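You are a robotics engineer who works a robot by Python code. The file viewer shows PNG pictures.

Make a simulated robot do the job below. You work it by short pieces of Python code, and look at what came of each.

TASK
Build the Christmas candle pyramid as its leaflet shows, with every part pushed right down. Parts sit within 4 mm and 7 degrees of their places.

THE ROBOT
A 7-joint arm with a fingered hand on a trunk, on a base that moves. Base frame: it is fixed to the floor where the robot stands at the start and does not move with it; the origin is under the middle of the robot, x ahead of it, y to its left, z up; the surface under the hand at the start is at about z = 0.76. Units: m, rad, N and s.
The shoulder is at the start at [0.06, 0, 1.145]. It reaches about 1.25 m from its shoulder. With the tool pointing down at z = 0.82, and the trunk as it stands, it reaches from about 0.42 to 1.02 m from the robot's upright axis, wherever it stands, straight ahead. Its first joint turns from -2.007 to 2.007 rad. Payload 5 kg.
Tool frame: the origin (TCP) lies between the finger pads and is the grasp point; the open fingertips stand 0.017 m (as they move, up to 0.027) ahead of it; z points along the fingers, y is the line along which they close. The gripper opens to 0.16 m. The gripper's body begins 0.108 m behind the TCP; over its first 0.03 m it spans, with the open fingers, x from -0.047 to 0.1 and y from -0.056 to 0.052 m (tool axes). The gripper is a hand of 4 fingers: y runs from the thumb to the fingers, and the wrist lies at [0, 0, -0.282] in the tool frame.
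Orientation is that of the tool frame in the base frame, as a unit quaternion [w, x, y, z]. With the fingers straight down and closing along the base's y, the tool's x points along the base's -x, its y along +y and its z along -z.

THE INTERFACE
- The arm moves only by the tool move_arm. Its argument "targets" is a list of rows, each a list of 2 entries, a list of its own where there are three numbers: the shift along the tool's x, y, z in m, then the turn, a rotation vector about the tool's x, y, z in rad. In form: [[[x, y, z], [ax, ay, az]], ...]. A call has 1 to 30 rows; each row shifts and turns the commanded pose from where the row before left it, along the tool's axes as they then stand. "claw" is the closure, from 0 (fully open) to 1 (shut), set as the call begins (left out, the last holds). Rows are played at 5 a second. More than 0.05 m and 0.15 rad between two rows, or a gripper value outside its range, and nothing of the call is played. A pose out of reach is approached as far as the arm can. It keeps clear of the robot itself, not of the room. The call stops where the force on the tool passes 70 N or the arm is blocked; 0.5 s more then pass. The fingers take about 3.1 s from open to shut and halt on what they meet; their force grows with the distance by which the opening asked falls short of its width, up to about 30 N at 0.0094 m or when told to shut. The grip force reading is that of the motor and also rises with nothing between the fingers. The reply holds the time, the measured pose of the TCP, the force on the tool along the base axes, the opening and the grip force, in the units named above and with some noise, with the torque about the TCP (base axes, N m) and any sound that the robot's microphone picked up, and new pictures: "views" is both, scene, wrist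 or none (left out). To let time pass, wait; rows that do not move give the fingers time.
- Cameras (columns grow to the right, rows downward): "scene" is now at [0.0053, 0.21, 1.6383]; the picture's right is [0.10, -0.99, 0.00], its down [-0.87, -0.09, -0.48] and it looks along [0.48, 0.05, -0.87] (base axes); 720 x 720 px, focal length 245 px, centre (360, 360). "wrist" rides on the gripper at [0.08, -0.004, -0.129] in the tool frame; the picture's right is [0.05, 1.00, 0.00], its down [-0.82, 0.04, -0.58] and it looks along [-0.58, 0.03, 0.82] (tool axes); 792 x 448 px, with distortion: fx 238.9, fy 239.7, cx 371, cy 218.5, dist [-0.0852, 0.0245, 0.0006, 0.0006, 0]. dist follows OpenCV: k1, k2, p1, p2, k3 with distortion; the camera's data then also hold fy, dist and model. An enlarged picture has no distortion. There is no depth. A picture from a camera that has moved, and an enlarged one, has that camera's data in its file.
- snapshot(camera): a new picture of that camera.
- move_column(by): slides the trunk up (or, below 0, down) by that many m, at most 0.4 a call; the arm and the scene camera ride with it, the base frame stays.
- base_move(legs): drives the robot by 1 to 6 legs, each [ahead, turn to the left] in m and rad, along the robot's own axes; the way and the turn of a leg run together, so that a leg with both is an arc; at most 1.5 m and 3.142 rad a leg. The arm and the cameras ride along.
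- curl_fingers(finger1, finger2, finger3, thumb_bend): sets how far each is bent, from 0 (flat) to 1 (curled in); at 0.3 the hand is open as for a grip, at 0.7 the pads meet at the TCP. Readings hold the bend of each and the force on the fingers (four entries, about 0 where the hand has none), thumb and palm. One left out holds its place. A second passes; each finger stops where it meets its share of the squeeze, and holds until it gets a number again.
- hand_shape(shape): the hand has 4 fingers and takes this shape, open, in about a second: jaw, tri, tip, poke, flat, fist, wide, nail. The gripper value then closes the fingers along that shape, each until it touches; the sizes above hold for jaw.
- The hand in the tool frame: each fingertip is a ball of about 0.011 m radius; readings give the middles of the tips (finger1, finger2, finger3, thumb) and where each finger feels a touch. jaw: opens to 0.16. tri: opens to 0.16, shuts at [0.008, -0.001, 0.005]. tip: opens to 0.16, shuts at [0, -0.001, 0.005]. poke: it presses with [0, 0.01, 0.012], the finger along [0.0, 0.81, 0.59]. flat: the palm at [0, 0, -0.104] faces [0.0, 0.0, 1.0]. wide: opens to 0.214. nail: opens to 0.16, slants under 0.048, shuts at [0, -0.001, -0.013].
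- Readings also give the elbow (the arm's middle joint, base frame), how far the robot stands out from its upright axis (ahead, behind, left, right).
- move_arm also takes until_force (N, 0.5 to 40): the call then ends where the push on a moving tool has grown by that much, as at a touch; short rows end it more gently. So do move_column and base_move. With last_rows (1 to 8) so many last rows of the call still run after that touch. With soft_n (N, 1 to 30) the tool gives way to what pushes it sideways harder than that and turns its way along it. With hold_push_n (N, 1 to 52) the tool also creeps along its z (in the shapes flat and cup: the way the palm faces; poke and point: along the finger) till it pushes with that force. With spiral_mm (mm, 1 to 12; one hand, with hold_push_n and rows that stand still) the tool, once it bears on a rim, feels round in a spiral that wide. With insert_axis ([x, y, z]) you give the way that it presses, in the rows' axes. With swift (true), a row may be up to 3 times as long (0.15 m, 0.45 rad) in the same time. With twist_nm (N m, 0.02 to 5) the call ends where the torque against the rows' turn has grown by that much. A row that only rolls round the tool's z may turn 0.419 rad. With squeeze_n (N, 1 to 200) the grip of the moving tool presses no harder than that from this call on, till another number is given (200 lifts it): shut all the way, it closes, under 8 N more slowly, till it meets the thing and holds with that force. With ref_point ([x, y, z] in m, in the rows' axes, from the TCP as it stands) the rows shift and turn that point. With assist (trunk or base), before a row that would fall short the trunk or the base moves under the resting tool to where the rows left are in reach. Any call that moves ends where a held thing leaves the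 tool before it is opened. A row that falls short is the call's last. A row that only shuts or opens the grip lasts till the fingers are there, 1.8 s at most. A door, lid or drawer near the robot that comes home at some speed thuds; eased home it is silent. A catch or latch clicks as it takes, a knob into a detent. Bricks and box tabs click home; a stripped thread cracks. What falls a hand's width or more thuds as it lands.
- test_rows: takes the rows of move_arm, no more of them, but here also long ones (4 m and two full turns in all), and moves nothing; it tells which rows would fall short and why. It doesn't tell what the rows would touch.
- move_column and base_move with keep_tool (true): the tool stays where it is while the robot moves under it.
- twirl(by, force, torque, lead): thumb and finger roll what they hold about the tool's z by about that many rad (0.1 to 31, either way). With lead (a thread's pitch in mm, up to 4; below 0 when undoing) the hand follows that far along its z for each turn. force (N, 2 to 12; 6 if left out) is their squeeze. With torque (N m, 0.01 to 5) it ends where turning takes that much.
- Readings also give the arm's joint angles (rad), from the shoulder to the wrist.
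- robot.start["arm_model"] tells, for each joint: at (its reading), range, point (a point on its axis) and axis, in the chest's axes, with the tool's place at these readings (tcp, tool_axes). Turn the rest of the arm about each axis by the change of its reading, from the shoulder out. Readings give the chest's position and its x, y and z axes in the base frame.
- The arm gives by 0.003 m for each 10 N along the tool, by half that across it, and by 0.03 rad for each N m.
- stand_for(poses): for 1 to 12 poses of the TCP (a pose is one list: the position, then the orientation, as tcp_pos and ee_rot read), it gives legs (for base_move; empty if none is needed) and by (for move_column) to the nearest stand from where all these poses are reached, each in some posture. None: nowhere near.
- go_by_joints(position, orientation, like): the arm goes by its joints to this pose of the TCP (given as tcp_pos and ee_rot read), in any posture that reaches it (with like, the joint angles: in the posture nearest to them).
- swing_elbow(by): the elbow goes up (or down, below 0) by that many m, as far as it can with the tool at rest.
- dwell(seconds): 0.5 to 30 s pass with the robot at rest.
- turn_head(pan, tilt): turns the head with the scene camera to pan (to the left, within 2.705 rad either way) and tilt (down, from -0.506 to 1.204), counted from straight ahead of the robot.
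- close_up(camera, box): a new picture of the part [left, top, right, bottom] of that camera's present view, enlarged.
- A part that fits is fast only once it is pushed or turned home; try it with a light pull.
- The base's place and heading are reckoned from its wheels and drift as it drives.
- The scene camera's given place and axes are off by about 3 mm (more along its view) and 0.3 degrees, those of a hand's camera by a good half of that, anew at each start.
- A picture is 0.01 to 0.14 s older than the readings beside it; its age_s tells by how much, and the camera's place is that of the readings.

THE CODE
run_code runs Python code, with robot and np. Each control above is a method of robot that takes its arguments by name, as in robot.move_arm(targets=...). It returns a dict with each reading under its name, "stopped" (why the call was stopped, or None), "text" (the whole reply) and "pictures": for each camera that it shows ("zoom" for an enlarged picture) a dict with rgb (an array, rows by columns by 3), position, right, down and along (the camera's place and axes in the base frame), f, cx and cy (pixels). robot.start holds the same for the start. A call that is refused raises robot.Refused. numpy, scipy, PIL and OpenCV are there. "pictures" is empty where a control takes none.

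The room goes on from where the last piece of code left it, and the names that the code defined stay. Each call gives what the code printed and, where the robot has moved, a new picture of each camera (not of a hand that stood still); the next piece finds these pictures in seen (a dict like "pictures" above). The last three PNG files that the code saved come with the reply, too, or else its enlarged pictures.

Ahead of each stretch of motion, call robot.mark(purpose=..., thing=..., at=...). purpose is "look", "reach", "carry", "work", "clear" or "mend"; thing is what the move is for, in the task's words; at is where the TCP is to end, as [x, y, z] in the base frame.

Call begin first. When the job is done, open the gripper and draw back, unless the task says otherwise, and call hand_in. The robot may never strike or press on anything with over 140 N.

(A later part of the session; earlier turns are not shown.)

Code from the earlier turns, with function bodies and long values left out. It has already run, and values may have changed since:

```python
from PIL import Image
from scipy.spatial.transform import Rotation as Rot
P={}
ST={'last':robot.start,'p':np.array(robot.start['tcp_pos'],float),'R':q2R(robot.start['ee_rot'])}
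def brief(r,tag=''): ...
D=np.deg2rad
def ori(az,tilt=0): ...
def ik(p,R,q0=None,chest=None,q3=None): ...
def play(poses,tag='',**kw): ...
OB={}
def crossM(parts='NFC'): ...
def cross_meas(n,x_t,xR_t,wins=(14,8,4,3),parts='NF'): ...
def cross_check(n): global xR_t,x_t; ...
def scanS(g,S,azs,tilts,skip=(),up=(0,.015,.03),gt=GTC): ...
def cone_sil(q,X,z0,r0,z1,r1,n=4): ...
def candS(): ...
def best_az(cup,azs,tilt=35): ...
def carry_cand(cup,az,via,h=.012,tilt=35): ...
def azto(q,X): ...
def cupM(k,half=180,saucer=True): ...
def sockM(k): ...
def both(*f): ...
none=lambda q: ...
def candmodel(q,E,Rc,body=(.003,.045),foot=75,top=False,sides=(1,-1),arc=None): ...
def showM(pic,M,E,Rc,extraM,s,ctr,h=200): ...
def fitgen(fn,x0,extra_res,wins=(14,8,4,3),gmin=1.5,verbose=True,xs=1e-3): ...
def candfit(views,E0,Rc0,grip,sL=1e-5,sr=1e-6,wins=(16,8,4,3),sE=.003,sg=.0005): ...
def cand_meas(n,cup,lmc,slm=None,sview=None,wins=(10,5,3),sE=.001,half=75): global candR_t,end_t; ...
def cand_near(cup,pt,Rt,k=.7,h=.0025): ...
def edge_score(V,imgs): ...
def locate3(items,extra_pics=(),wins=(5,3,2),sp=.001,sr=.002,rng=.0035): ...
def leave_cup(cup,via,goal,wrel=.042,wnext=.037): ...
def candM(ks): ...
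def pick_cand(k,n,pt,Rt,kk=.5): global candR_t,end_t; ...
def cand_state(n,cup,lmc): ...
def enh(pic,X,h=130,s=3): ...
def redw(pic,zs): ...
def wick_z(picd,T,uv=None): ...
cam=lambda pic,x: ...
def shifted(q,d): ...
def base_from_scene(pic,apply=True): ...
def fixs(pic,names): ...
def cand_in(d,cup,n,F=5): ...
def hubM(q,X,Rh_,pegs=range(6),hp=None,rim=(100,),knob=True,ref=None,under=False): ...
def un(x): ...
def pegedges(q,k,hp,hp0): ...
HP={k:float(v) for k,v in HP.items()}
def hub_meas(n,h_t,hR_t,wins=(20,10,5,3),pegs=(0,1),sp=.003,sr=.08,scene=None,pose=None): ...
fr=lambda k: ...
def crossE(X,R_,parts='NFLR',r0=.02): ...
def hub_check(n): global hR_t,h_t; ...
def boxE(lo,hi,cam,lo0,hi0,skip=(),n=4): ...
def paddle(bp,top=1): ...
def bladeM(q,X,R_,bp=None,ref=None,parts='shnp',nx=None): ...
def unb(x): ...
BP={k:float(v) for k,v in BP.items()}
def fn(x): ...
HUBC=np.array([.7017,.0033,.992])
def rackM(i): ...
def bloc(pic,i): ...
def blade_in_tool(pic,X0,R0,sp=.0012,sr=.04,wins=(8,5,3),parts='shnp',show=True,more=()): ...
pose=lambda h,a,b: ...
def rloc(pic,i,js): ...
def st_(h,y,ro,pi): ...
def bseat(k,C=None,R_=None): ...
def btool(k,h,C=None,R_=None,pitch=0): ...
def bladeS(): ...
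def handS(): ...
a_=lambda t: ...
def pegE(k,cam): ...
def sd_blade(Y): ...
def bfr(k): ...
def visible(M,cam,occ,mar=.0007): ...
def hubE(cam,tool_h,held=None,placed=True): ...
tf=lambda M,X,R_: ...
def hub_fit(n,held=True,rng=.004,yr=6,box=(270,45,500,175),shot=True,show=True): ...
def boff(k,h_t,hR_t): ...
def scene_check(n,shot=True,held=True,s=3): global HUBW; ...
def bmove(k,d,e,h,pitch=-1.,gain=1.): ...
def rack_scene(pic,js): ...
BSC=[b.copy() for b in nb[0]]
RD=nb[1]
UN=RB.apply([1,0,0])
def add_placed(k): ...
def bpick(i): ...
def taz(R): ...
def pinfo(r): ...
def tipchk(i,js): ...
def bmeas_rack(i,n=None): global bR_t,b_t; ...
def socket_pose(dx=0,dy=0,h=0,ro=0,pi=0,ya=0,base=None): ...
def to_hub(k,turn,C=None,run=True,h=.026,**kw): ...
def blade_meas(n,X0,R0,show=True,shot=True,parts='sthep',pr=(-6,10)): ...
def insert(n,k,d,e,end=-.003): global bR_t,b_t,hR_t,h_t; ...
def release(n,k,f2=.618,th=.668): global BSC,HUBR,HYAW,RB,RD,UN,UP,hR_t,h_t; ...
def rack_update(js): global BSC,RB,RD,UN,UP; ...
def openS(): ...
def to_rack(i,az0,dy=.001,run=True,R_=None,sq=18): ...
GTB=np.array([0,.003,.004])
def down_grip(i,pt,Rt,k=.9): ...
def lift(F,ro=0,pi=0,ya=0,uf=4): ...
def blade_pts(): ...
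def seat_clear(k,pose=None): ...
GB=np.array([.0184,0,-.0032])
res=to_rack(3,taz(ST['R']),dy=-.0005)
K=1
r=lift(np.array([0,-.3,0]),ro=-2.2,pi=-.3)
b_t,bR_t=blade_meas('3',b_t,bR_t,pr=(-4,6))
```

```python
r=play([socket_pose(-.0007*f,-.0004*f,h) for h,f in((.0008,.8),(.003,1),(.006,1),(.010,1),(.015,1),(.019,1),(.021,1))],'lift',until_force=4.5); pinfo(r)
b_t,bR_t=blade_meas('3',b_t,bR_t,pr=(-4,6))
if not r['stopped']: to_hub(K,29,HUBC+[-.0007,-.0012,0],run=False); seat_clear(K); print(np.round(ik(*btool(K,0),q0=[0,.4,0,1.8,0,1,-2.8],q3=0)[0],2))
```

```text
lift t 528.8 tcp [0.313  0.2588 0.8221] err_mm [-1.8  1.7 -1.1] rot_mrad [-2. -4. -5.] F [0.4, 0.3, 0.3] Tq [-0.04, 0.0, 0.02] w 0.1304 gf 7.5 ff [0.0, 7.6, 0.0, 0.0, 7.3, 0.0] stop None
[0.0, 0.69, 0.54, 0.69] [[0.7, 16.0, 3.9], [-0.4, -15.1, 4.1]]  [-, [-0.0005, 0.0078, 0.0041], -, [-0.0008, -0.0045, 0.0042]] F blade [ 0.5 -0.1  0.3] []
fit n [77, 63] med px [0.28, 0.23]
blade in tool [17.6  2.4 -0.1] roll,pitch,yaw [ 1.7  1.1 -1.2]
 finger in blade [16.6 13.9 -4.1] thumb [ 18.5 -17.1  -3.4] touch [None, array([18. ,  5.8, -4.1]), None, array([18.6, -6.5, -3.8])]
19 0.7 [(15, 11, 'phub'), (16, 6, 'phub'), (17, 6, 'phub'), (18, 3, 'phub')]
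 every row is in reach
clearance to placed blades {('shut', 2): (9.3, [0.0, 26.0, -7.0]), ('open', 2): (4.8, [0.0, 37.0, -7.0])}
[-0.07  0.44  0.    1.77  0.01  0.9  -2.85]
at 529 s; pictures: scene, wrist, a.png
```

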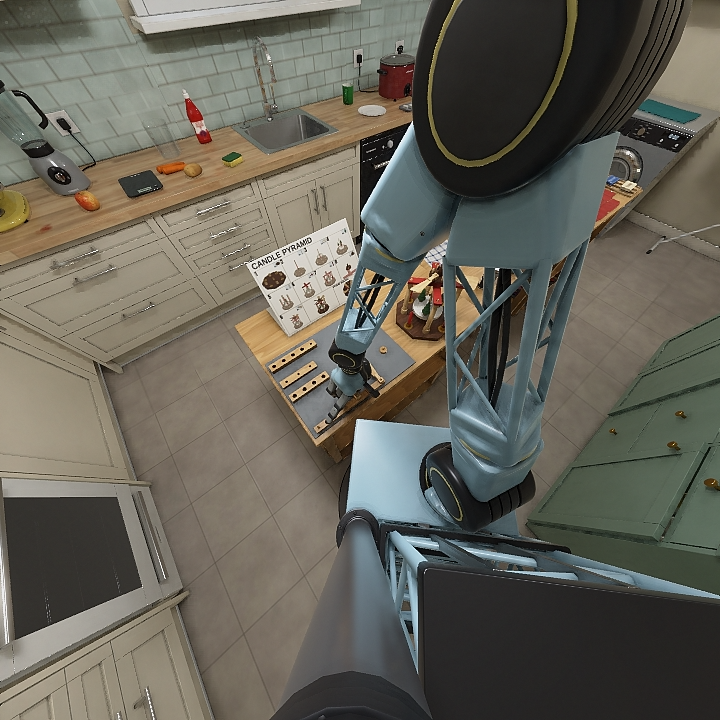

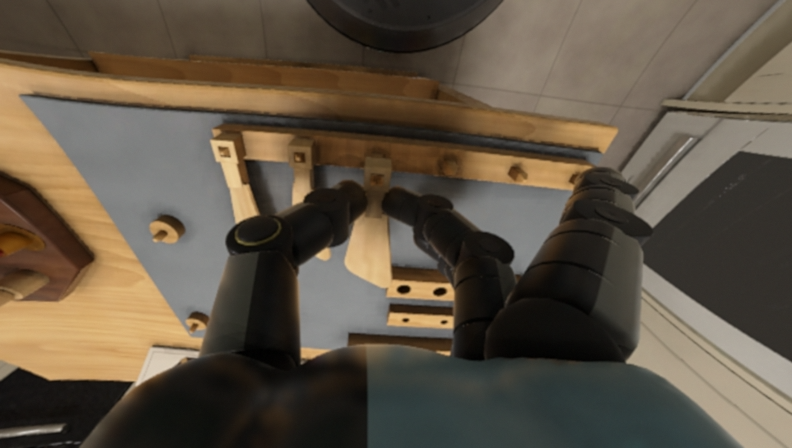

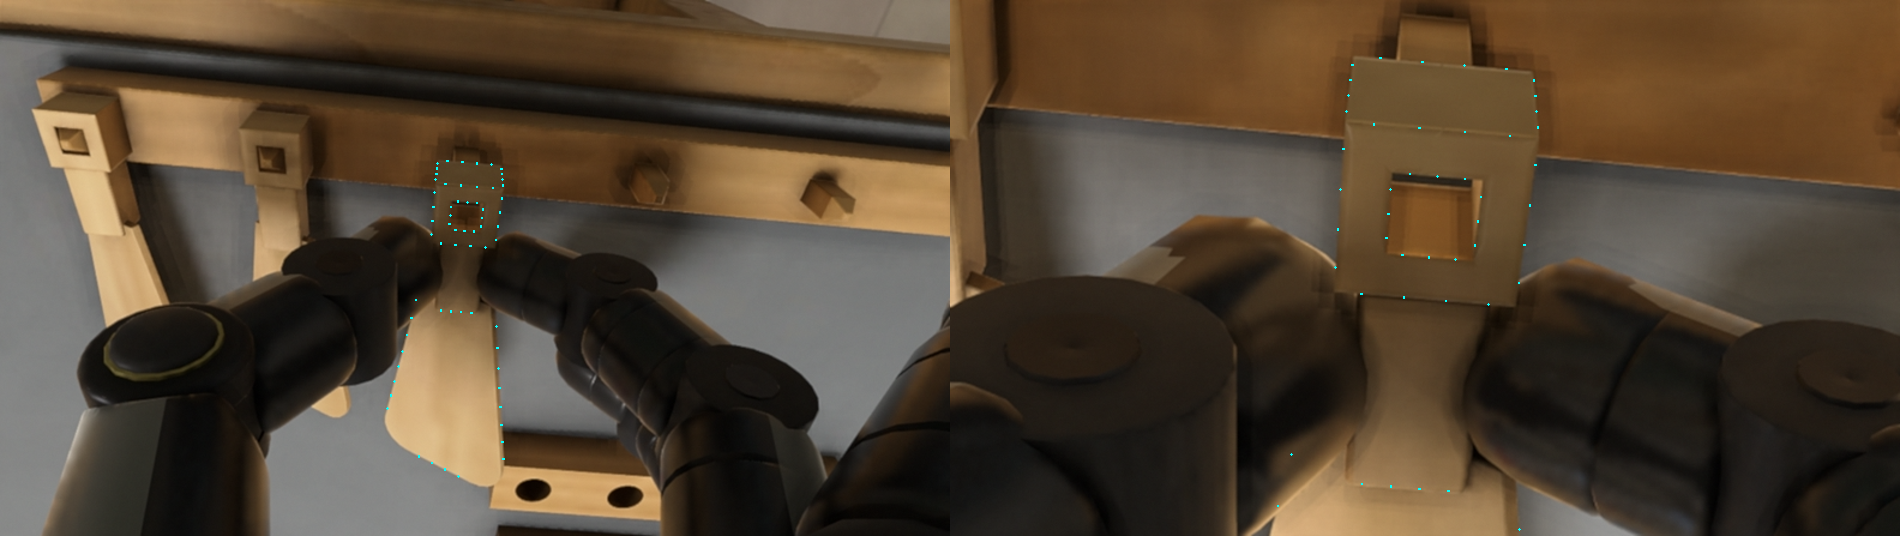

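```python
r=to_hub(K,29,HUBC+[-.0003,-.0012,0])
if r:
    b_t,bR_t=blade_meas('3',b_t,bR_t); h_t,hR_t=hub_fit('3',rng=.006); d,e=boff(K,h_t,hR_t); scene_check('3',s=2.5)
```

```text
19 0.7 [(15, 11, 'phub'), (16, 6, 'phub'), (17, 6, 'phub'), (18, 3, 'phub')]
 every row is in reach
carry t 532.9 tcp [0.7129 0.043  1.0305] err_mm [-1.9 -1.8 -2.1] rot_mrad [ 4. -2. -9.] F [0.3, -0.6, -0.5] Tq [-0.02, 0.0, 0.02] w 0.1303 gf 7.2 ff [0.1, 7.3, 0.0, 0.1, 7.1, 0.0] stop None
[0.293, 0.442, 0.449, 1.763, -0.199, 0.941, -2.67]
[0.0, 0.69, 0.54, 0.69] [[0.7, 16.0, 3.9], [-0.4, -15.1, 4.1]]  [-, [-0.001, 0.0085, 0.0043], -, [-0.002, -0.0057, 0.0038]] F blade [-0.2 -0.6 -0.5] []
fit n [78, 62] med px [0.16, 0.24]
blade in tool [17.5  2.3 -0.3] roll,pitch,yaw [ 1.7  0.7 -1.1]
 finger in blade [16.5 14.  -4.4] thumb [ 18.3 -17.1  -3.7] touch [None, array([18.4,  6.5, -4.6]), None, array([19.7, -7.6, -3.6])]
fit n [244] med px [0.52]
hub by reading [0.7009 0.0018 0.9937] tilt/yaw [ 0.3 -0.4 14.8]
socket bottom from seat (radial,tang,up) [-0.3  0.1 22.9] roll,pitch,yaw [ 0.1 -1.2 -0.2]
fit n [136] med px [0.48]
scene shift px [3.  0.1]
fit n [25] med px [0.27]
socket off by px [ 0.4 -1.7] mm/px 0.62
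at 533 s; pictures: scene, wrist, a.png, c.png, d.png
```

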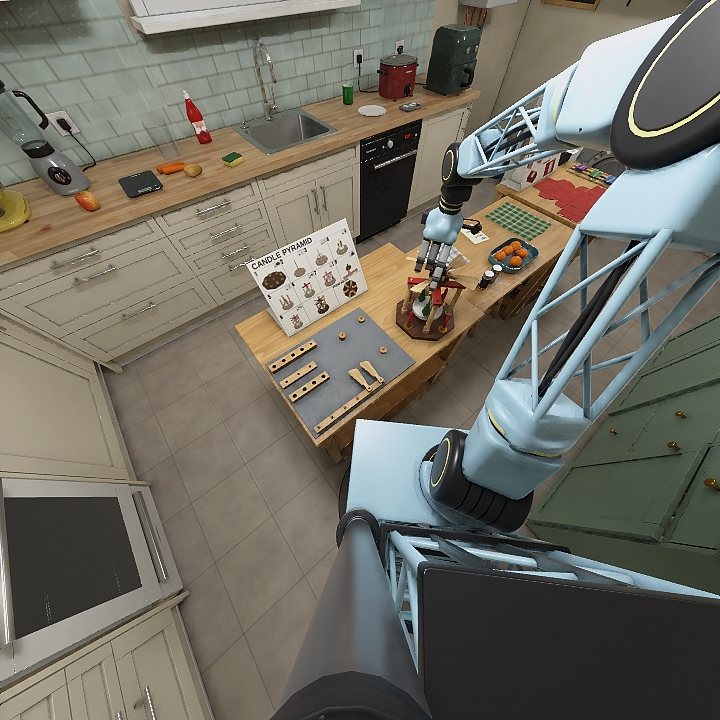

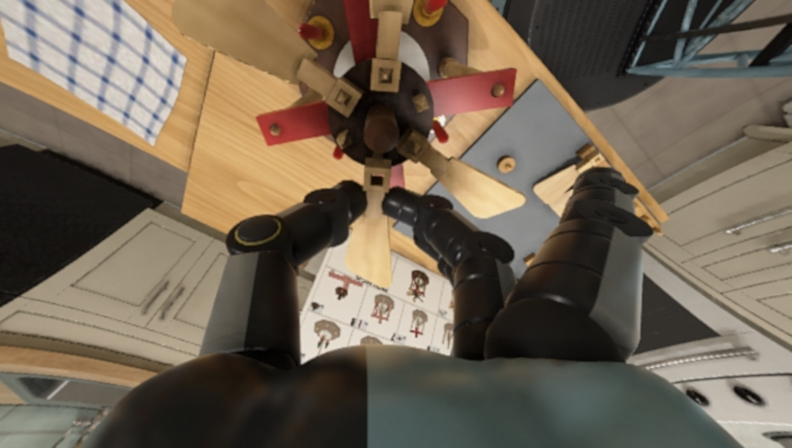

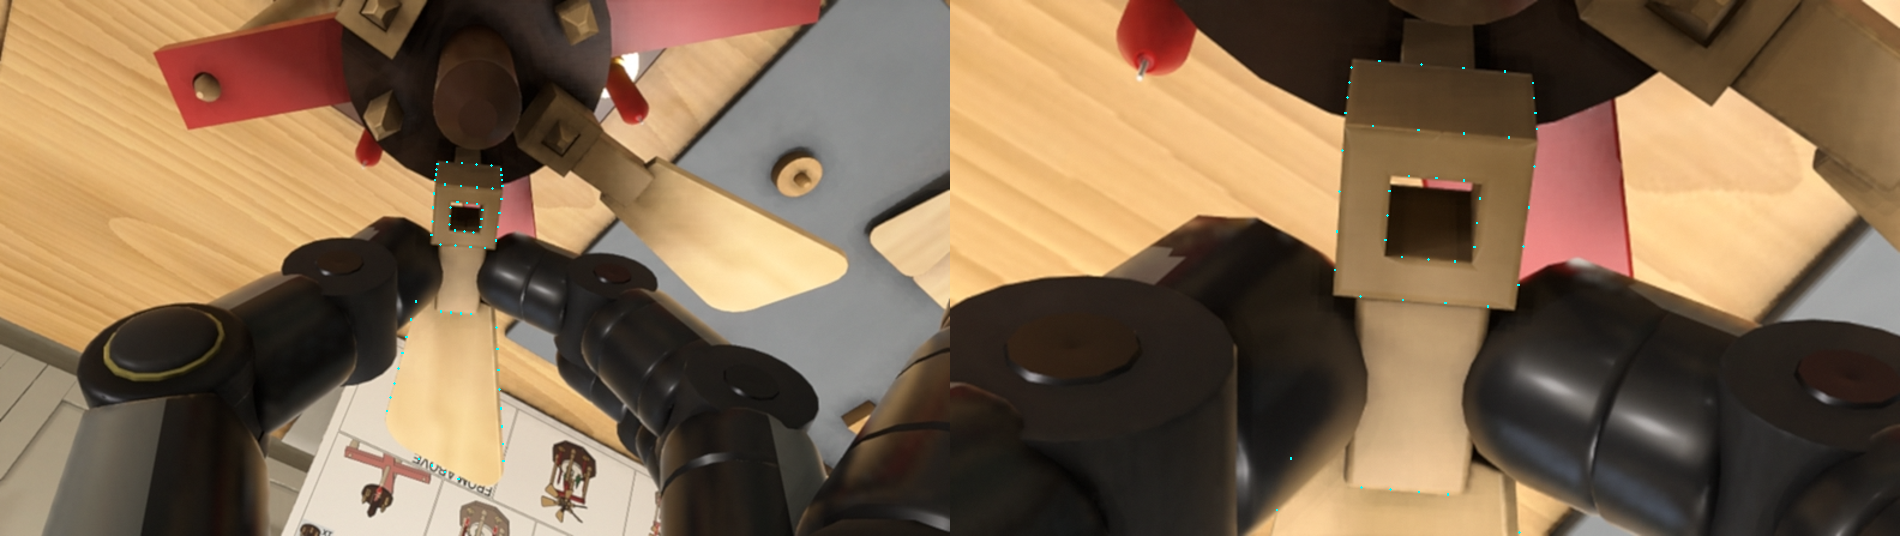

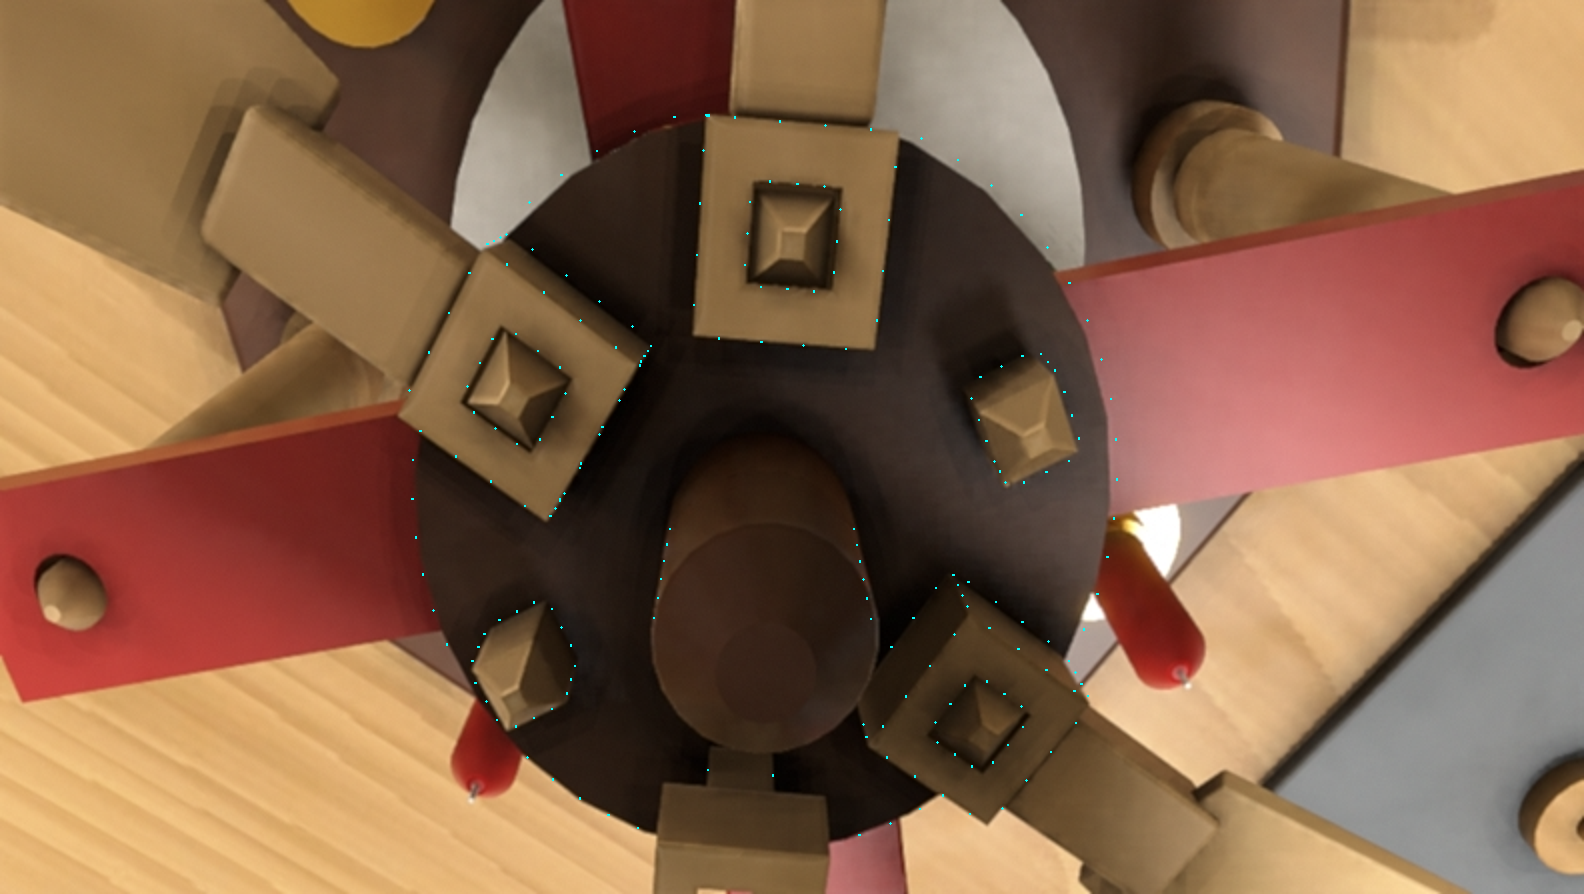

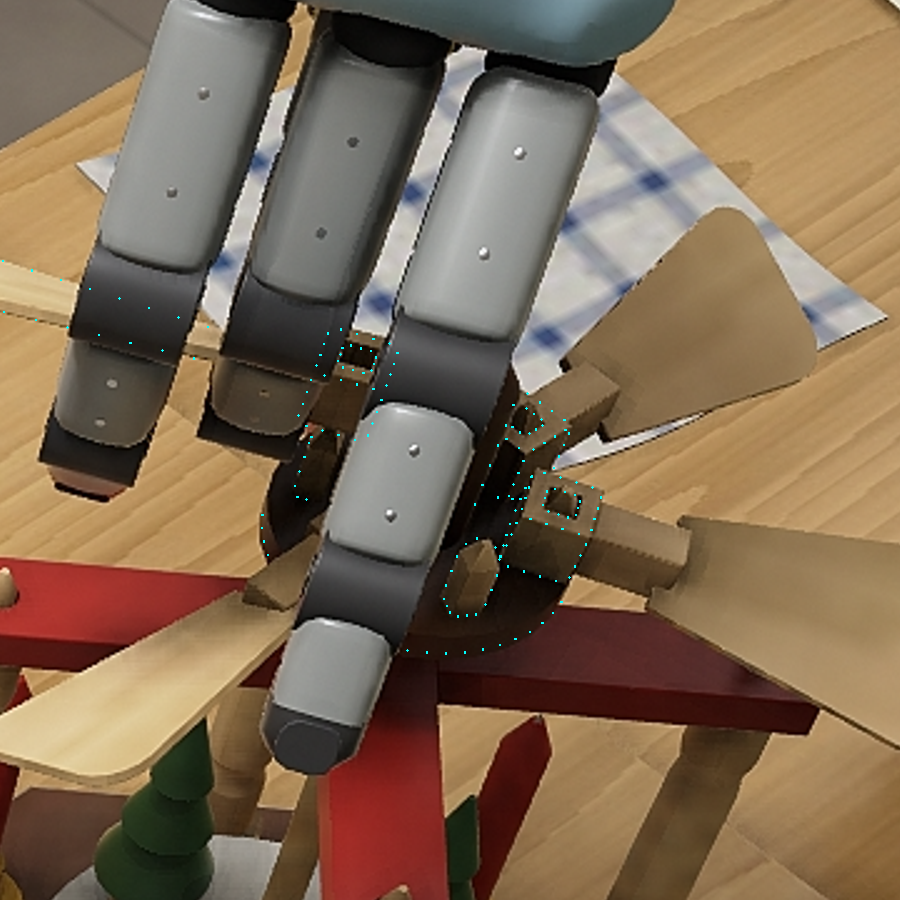

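```python
def bfr(k): Rk=Rot.from_euler('z',D(60*k)); return Rk.apply([HP['rp']+.00035,0,BP['hs']+.00035]),Rk*Rot.from_euler('y',D(2.5))
h_t,hR_t=hub_fit('3',rng=.006,shot=False); d,e=boff(K,h_t,hR_t); scene_check('3',shot=False,s=2.5)
```

```text
fit n [256] med px [0.4]
hub by reading [0.7012 0.0025 0.9914] tilt/yaw [ 0.8 -1.2 14.8]
socket bottom from seat (radial,tang,up) [-0.8 -0.1 24.9] roll,pitch,yaw [ 0.6 -0.4 -0.2]
fit n [141] med px [0.45]
scene shift px [ 2.5 -0. ]
fit n [25] med px [0.24]
socket off by px [-1.5  1.4] mm/px 0.62
at 533 s; pictures: c.png, d.png
```

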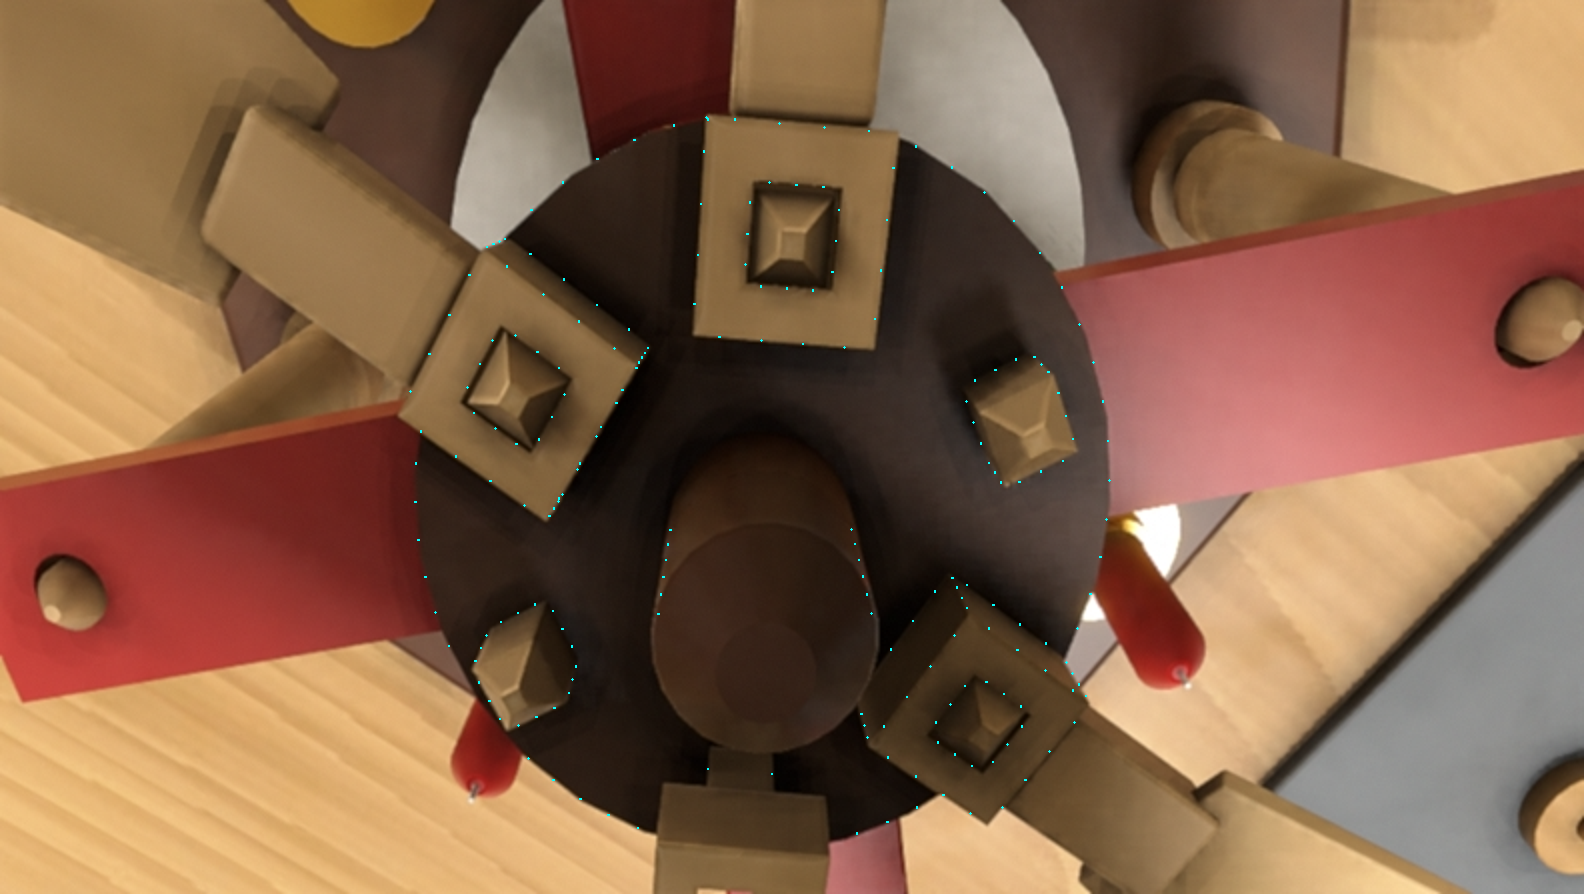

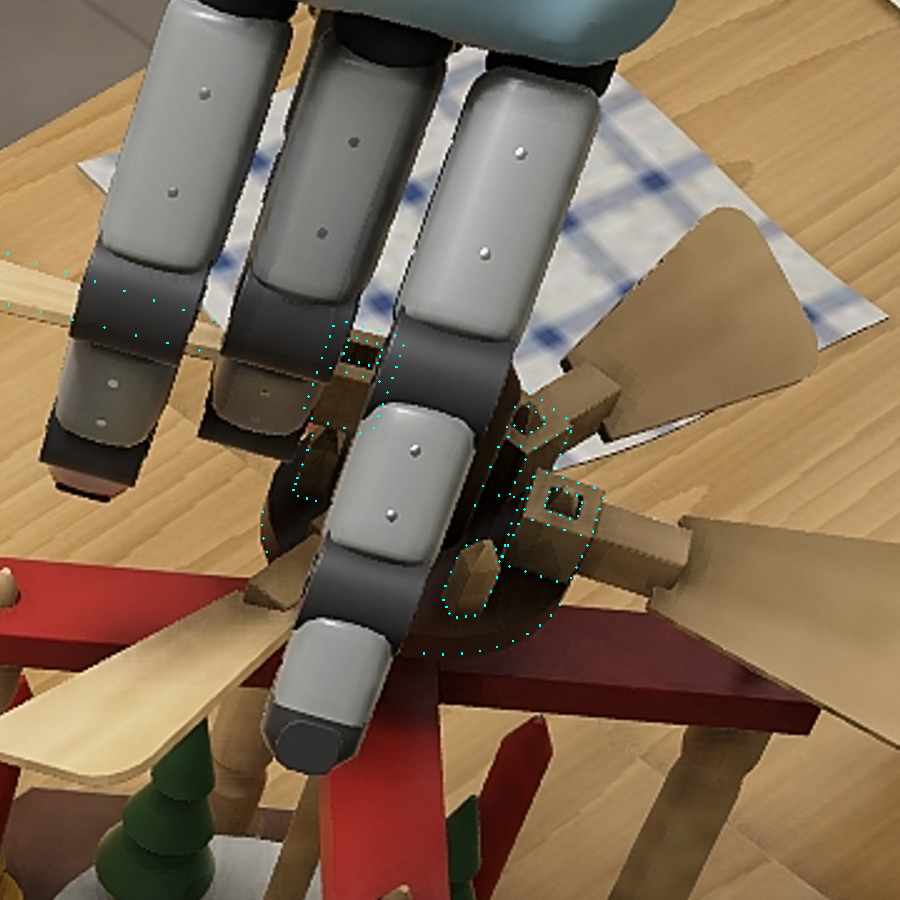

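```python
d=np.array([-.0005,0,.0239]); e=np.array([.3,-.8,-.2]); d,e=insert('3',K,d,e,end=-.003)
```

```text
onto peg t 535.7 tcp [0.7103 0.0449 1.0058] err_mm [-4.9 -0.7  0. ] rot_mrad [-1.  4. -2.] F [0.2, 0.9, 0.2] Tq [0.01, -0.02, 0.01] w 0.1303 gf 7.5 ff [0.1, 7.5, 0.0, 0.0, 7.3, 0.0] stop None
[]  [-, [-0.0002, 0.0083, 0.0045], -, [-0.0012, -0.0055, 0.0036]]
fit n [68, 47] med px [0.29, 0.33]
blade in tool [17.1  2.3 -1.2] roll,pitch,yaw [ 2.3  3.4 -0.9]
 finger in blade [16.4 13.9 -4.7] thumb [ 17.7 -17.4  -3.3] touch [None, array([17.5,  6.2, -4.9]), None, array([18.7, -7.5, -3.4])]
fit n [246] med px [0.48]
hub by reading [0.7007 0.0026 0.9918] tilt/yaw [-1.5  0.2 17.8]
socket bottom from seat (radial,tang,up) [-0.4  0.4  0.8] roll,pitch,yaw [ 0.9 -0.2 -2.5]
fit n [133] med px [0.29]
scene shift px [3.6 0.4]
fit n [25] med px [0.29]
socket off by px [0.1 1.6] mm/px 0.63
at 536 s; pictures: scene, wrist, a.png, c.png, d.png
```

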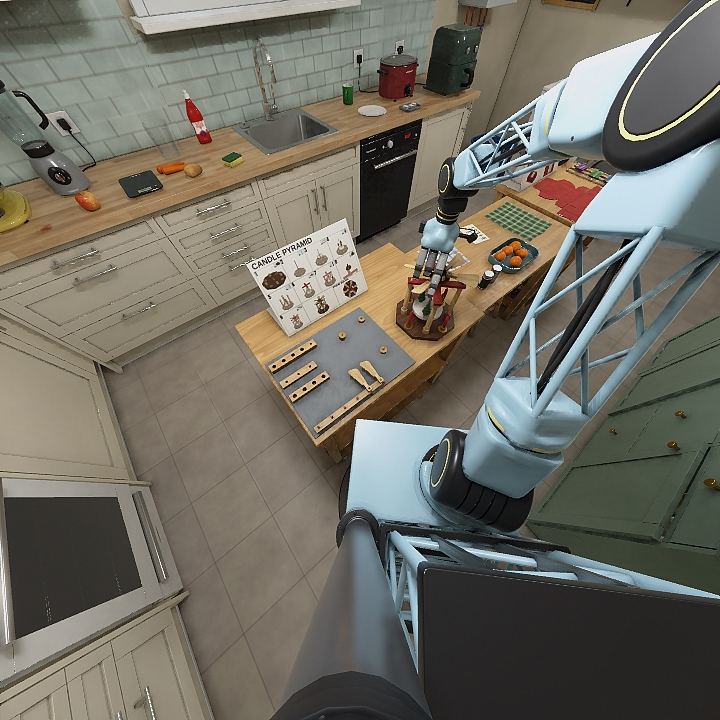

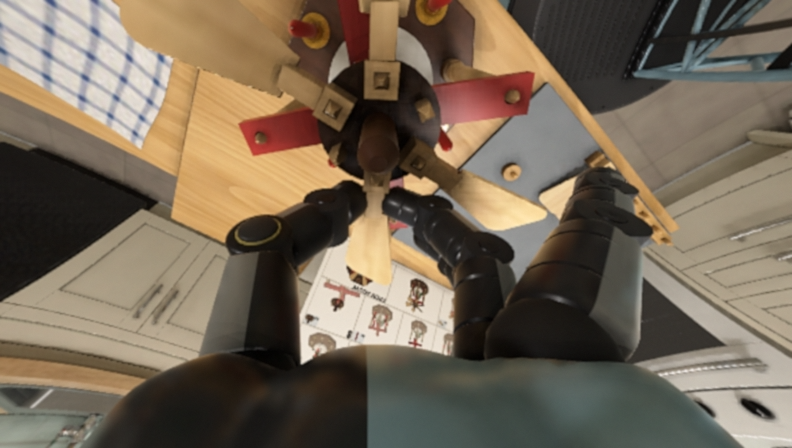

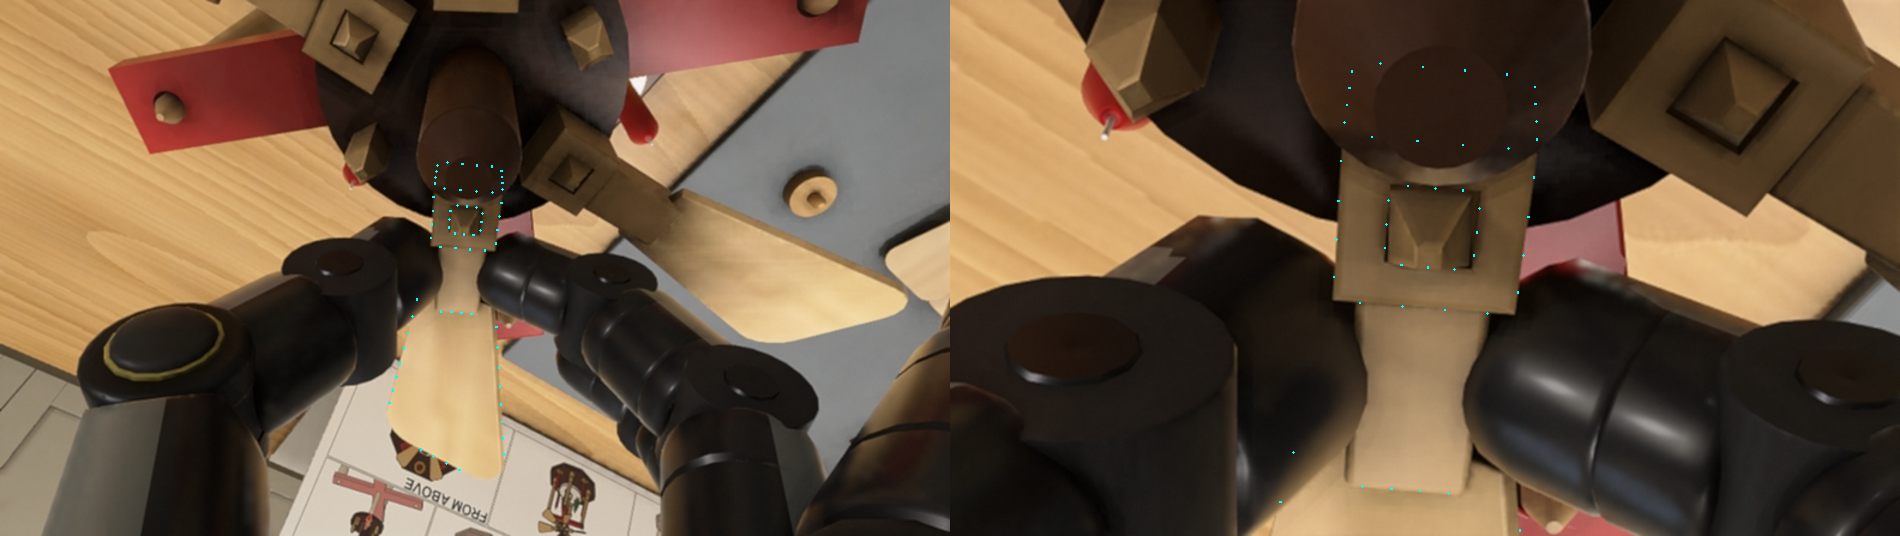

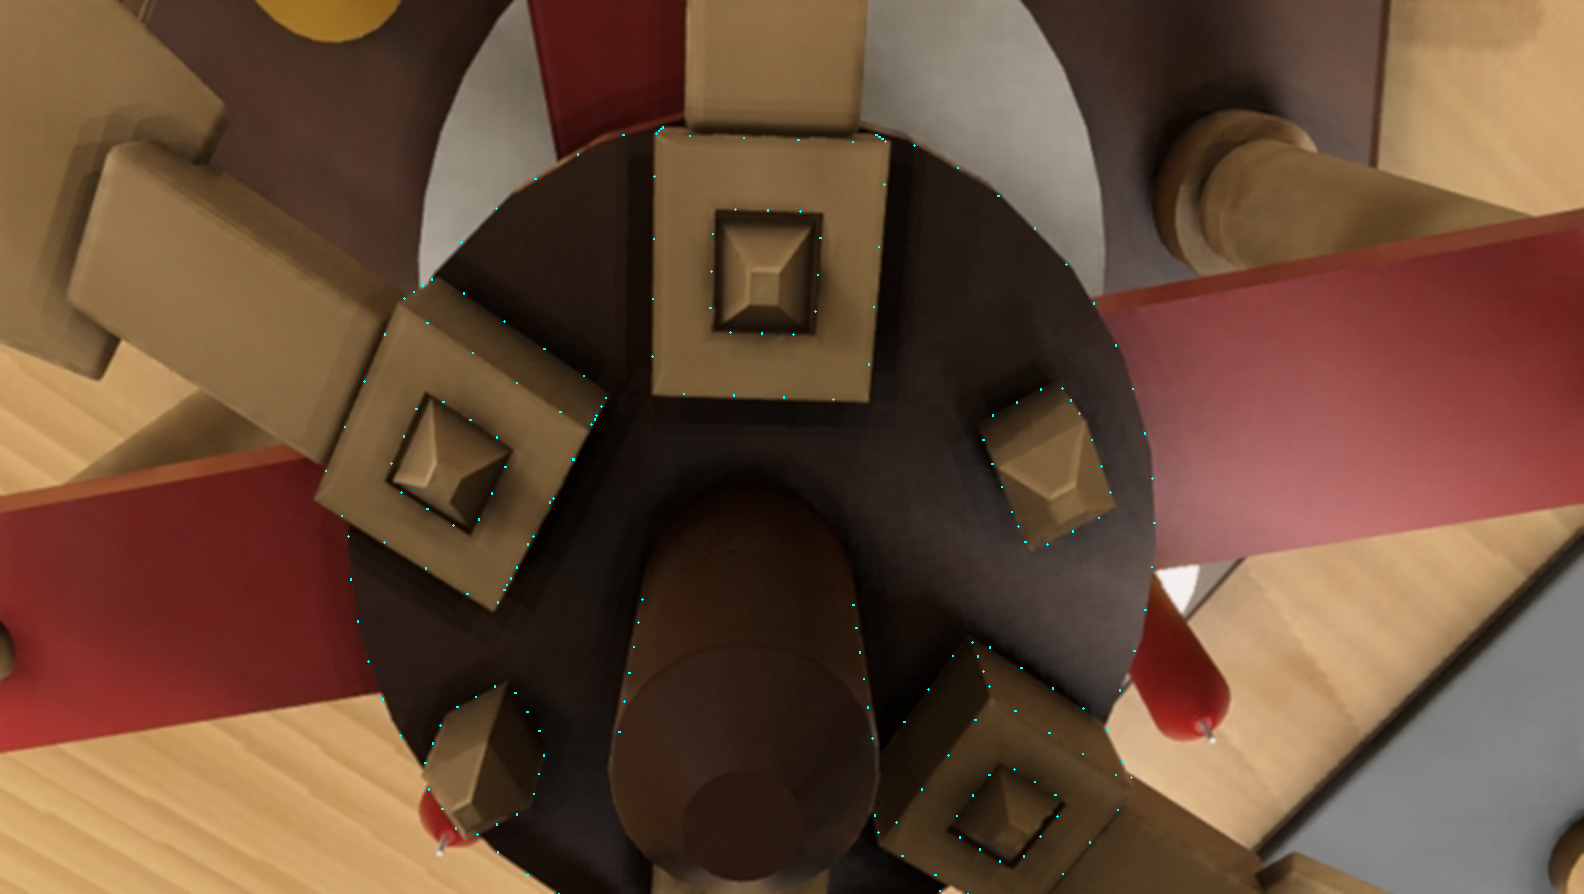

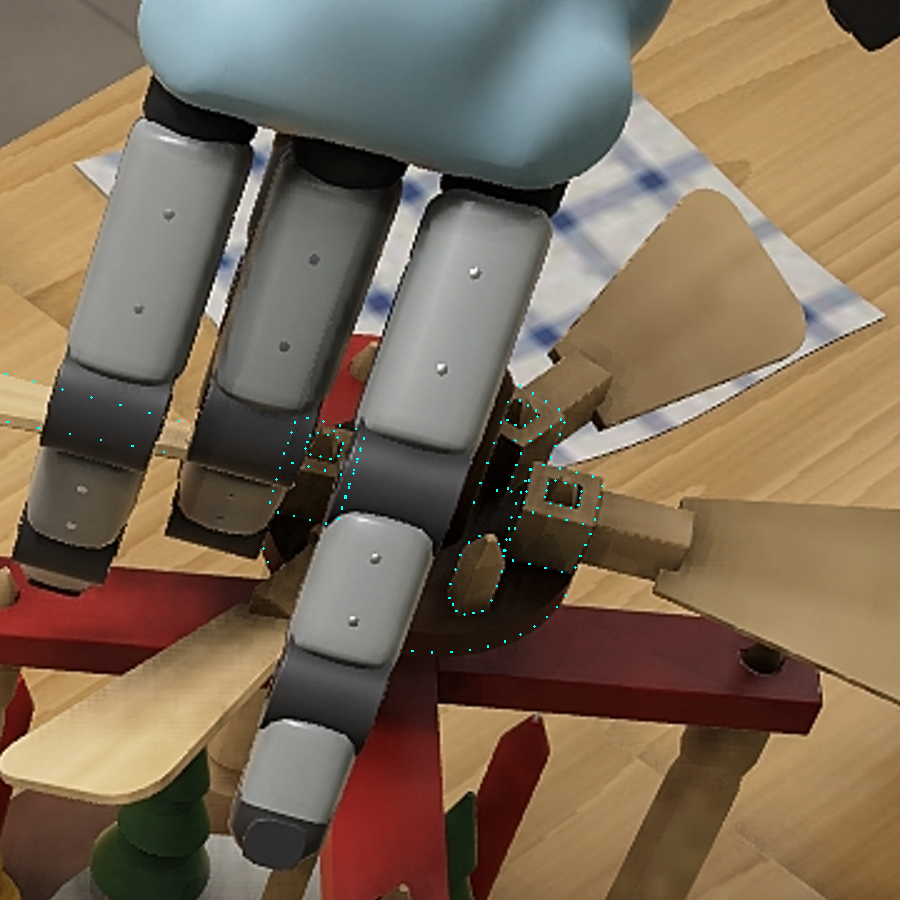

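```python
Rw=ST['R']*bseat(K,h_t,hR_t)[1]; p0=ST['p'].copy(); m=Rw.apply([0,-.0016,0])+[0,0,-.001]
r=play([(p0+m*.55,ST['R']),(p0+m,ST['R'])],'press',until_force=3)
b_t,bR_t=blade_meas('3',b_t,bR_t,pr=(-2,4),show=False); h_t,hR_t=hub_fit('3',rng=.006,show=False); d,e=boff(K,h_t,hR_t)
Image.fromarray(P['wbz3']['rgb']).save('a.png')
```

```text
press t 536.6 tcp [0.7137 0.0442 1.0054] err_mm [-3.1 -1.1  0.6] rot_mrad [-1.  4. -2.] F [0.3, 0.4, 3.1] Tq [-0.05, 0.02, 0.02] w 0.1302 gf 7.4 ff [0.0, 7.9, 0.0, 0.1, 7.7, 0.1] stop None
fit n [68, 45] med px [0.38, 0.34]
blade in tool [17.   2.3 -2. ] roll,pitch,yaw [ 2.2  4.9 -0.9]
 finger in blade [16.6 13.6 -3.9] thumb [ 17.8 -17.4  -3.7] touch [None, array([17.5,  6.2, -4.4]), None, array([18.5, -6.5, -3.6])]
fit n [242] med px [0.49]
hub by reading [0.7027 0.0022 0.9918] tilt/yaw [-1.7  0.4 17.4]
socket bottom from seat (radial,tang,up) [-0.6  0.3  1. ] roll,pitch,yaw [ 0.6  1.  -2.3]
at 537 s; pictures: scene, wrist, a.png
```

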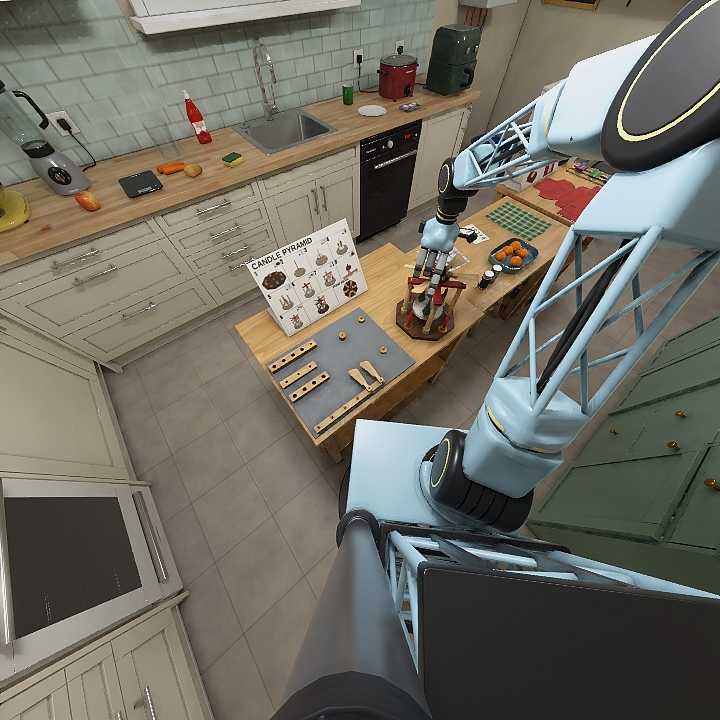

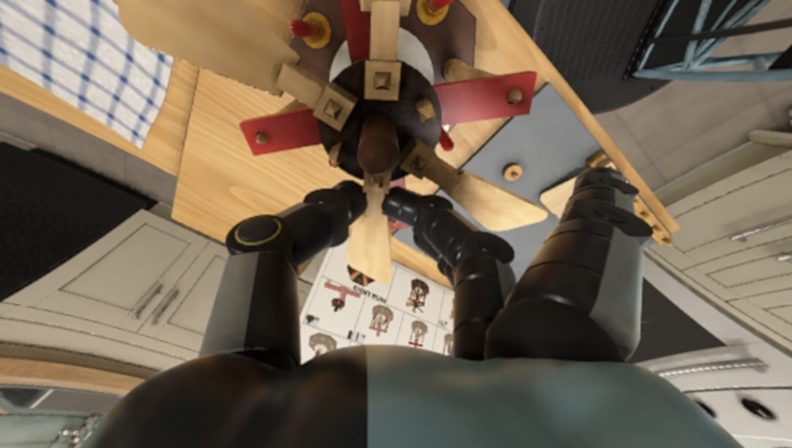

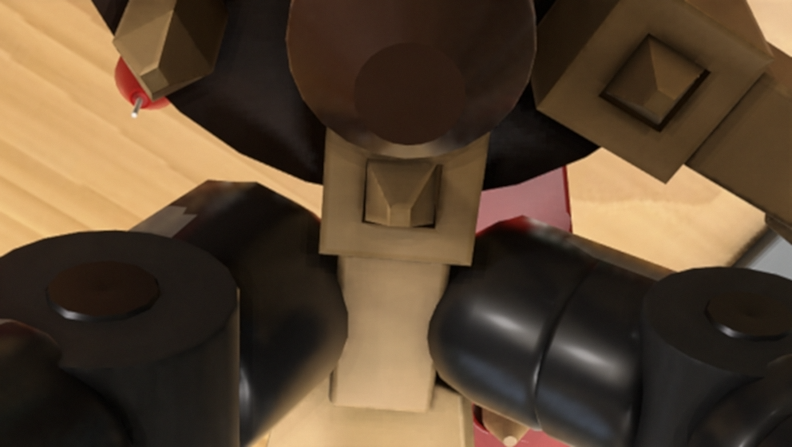

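```python
r=release('3',1,f2=.63,th=.672); rack_update(range(4,6))
GB=np.array([.0184,0,-.0034]); RG=Rot.from_rotvec(UN*D(.8))*ori(224.2+2.2,-.5)
res=to_rack(4,taz(ST['R'])%360,dy=-.0003)
if res:
    pt,Rt=res; u=RD.inv().apply(pt+Rt.apply(GTB)-BSC[4])-GB
    if np.abs(u[:2]).max()<.0045: pt,Rt=down_grip(4,pt,Rt)
```

```text
release t 537.6 tcp [0.7127 0.0441 1.0044] err_mm [-4.1 -1.2 -0.4] rot_mrad [-1.  4. -2.] F [0.5, 0.5, 0.3] Tq [0.01, 0.02, 0.0] w 0.1351 gf 0.0 ff [0.0, 0.0, 0.1, 0.1, 0.1, 0.1] stop None
[0.0, 0.64, 0.54, 0.66] [[0.4, 24.0, 6.0], [0.4, -19.2, 3.3]] None F blade [-0.2  0.1  0.6] []
fit n [232] med px [0.41]
hub by reading [0.7019 0.0045 0.9925] tilt/yaw [-1.7  0.5 17.1]
fit n [95] med px [0.22]
rack shift mm [-0.1  0.3] yaw -0.04
19 [(0, 3, 'pb2'), (1, 9, 'pb1'), (6, 11, 'pb2'), (16, 6, 'blade4'), (17, -1, 'blade4'), (18, -2, 'blade4')]
 every row is in reach
to b4 t 541.8 tcp [0.3478 0.2191 0.8056] err_mm [-4.1 -0.5 -0.1] rot_mrad [-2. -4. -4.] F [0.5, 0.0, -0.1] Tq [-0.01, 0.0, 0.0] w 0.1345 gf 0.0 ff [0.1, 0.1, 0.1, 0.0, 0.0, 0.0] stop None
[-0.431, 0.435, 0.227, 2.55, -0.457, 0.194, -1.288] [0.0, 0.63, 0.54, 0.66]
fit n [129] med px [0.24]
true [0.3494 0.2187 0.805 ] -reading [ 1.6 -0.4 -0.6] -cmd [-2.5 -0.9 -0.7] [-3. -5. -6.]
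grip in blade [15.7  1.   2.8] want [18.4  0.  -3.4]
down b4 t 542.9 tcp [0.3501 0.2195 0.8024] err_mm [-0.9  0.3 -0.3] rot_mrad [ 2.  1. -0.] F [-0.9, 0.8, 0.0] Tq [-0.05, -0.02, -0.01] w 0.1345 gf 0.1 ff [0.1, 0.1, 0.1, 0.1, 0.1, 0.0] stop stopped in row 3: the force on the tool changed by as much as was asked; the commanded pose now lies on the row's line, as far along as the tool got
[0.0, 0.63, 0.54, 0.66] [[-0.4, 24.7, 7.9], [0.4, -19.2, 3.3]] None F blade [-0.1  1.2  0. ] []
fit n [96] med px [0.24]
true [0.3512 0.2197 0.8025] -reading [1.1 0.2 0.1] -cmd [ 0.2  0.5 -0.1] [ 1.  1. -1.]
grip in rack [17.8  0.6  0.4] want [18.4  0.  -3.4]
finger [17.6 22.4 -3.1] bar clearance 1.6
thumb [ 18.2 -21.6   0.8] bar clearance 3.2
at 543 s; pictures: scene, wrist, c.png, b.png, a.png
```

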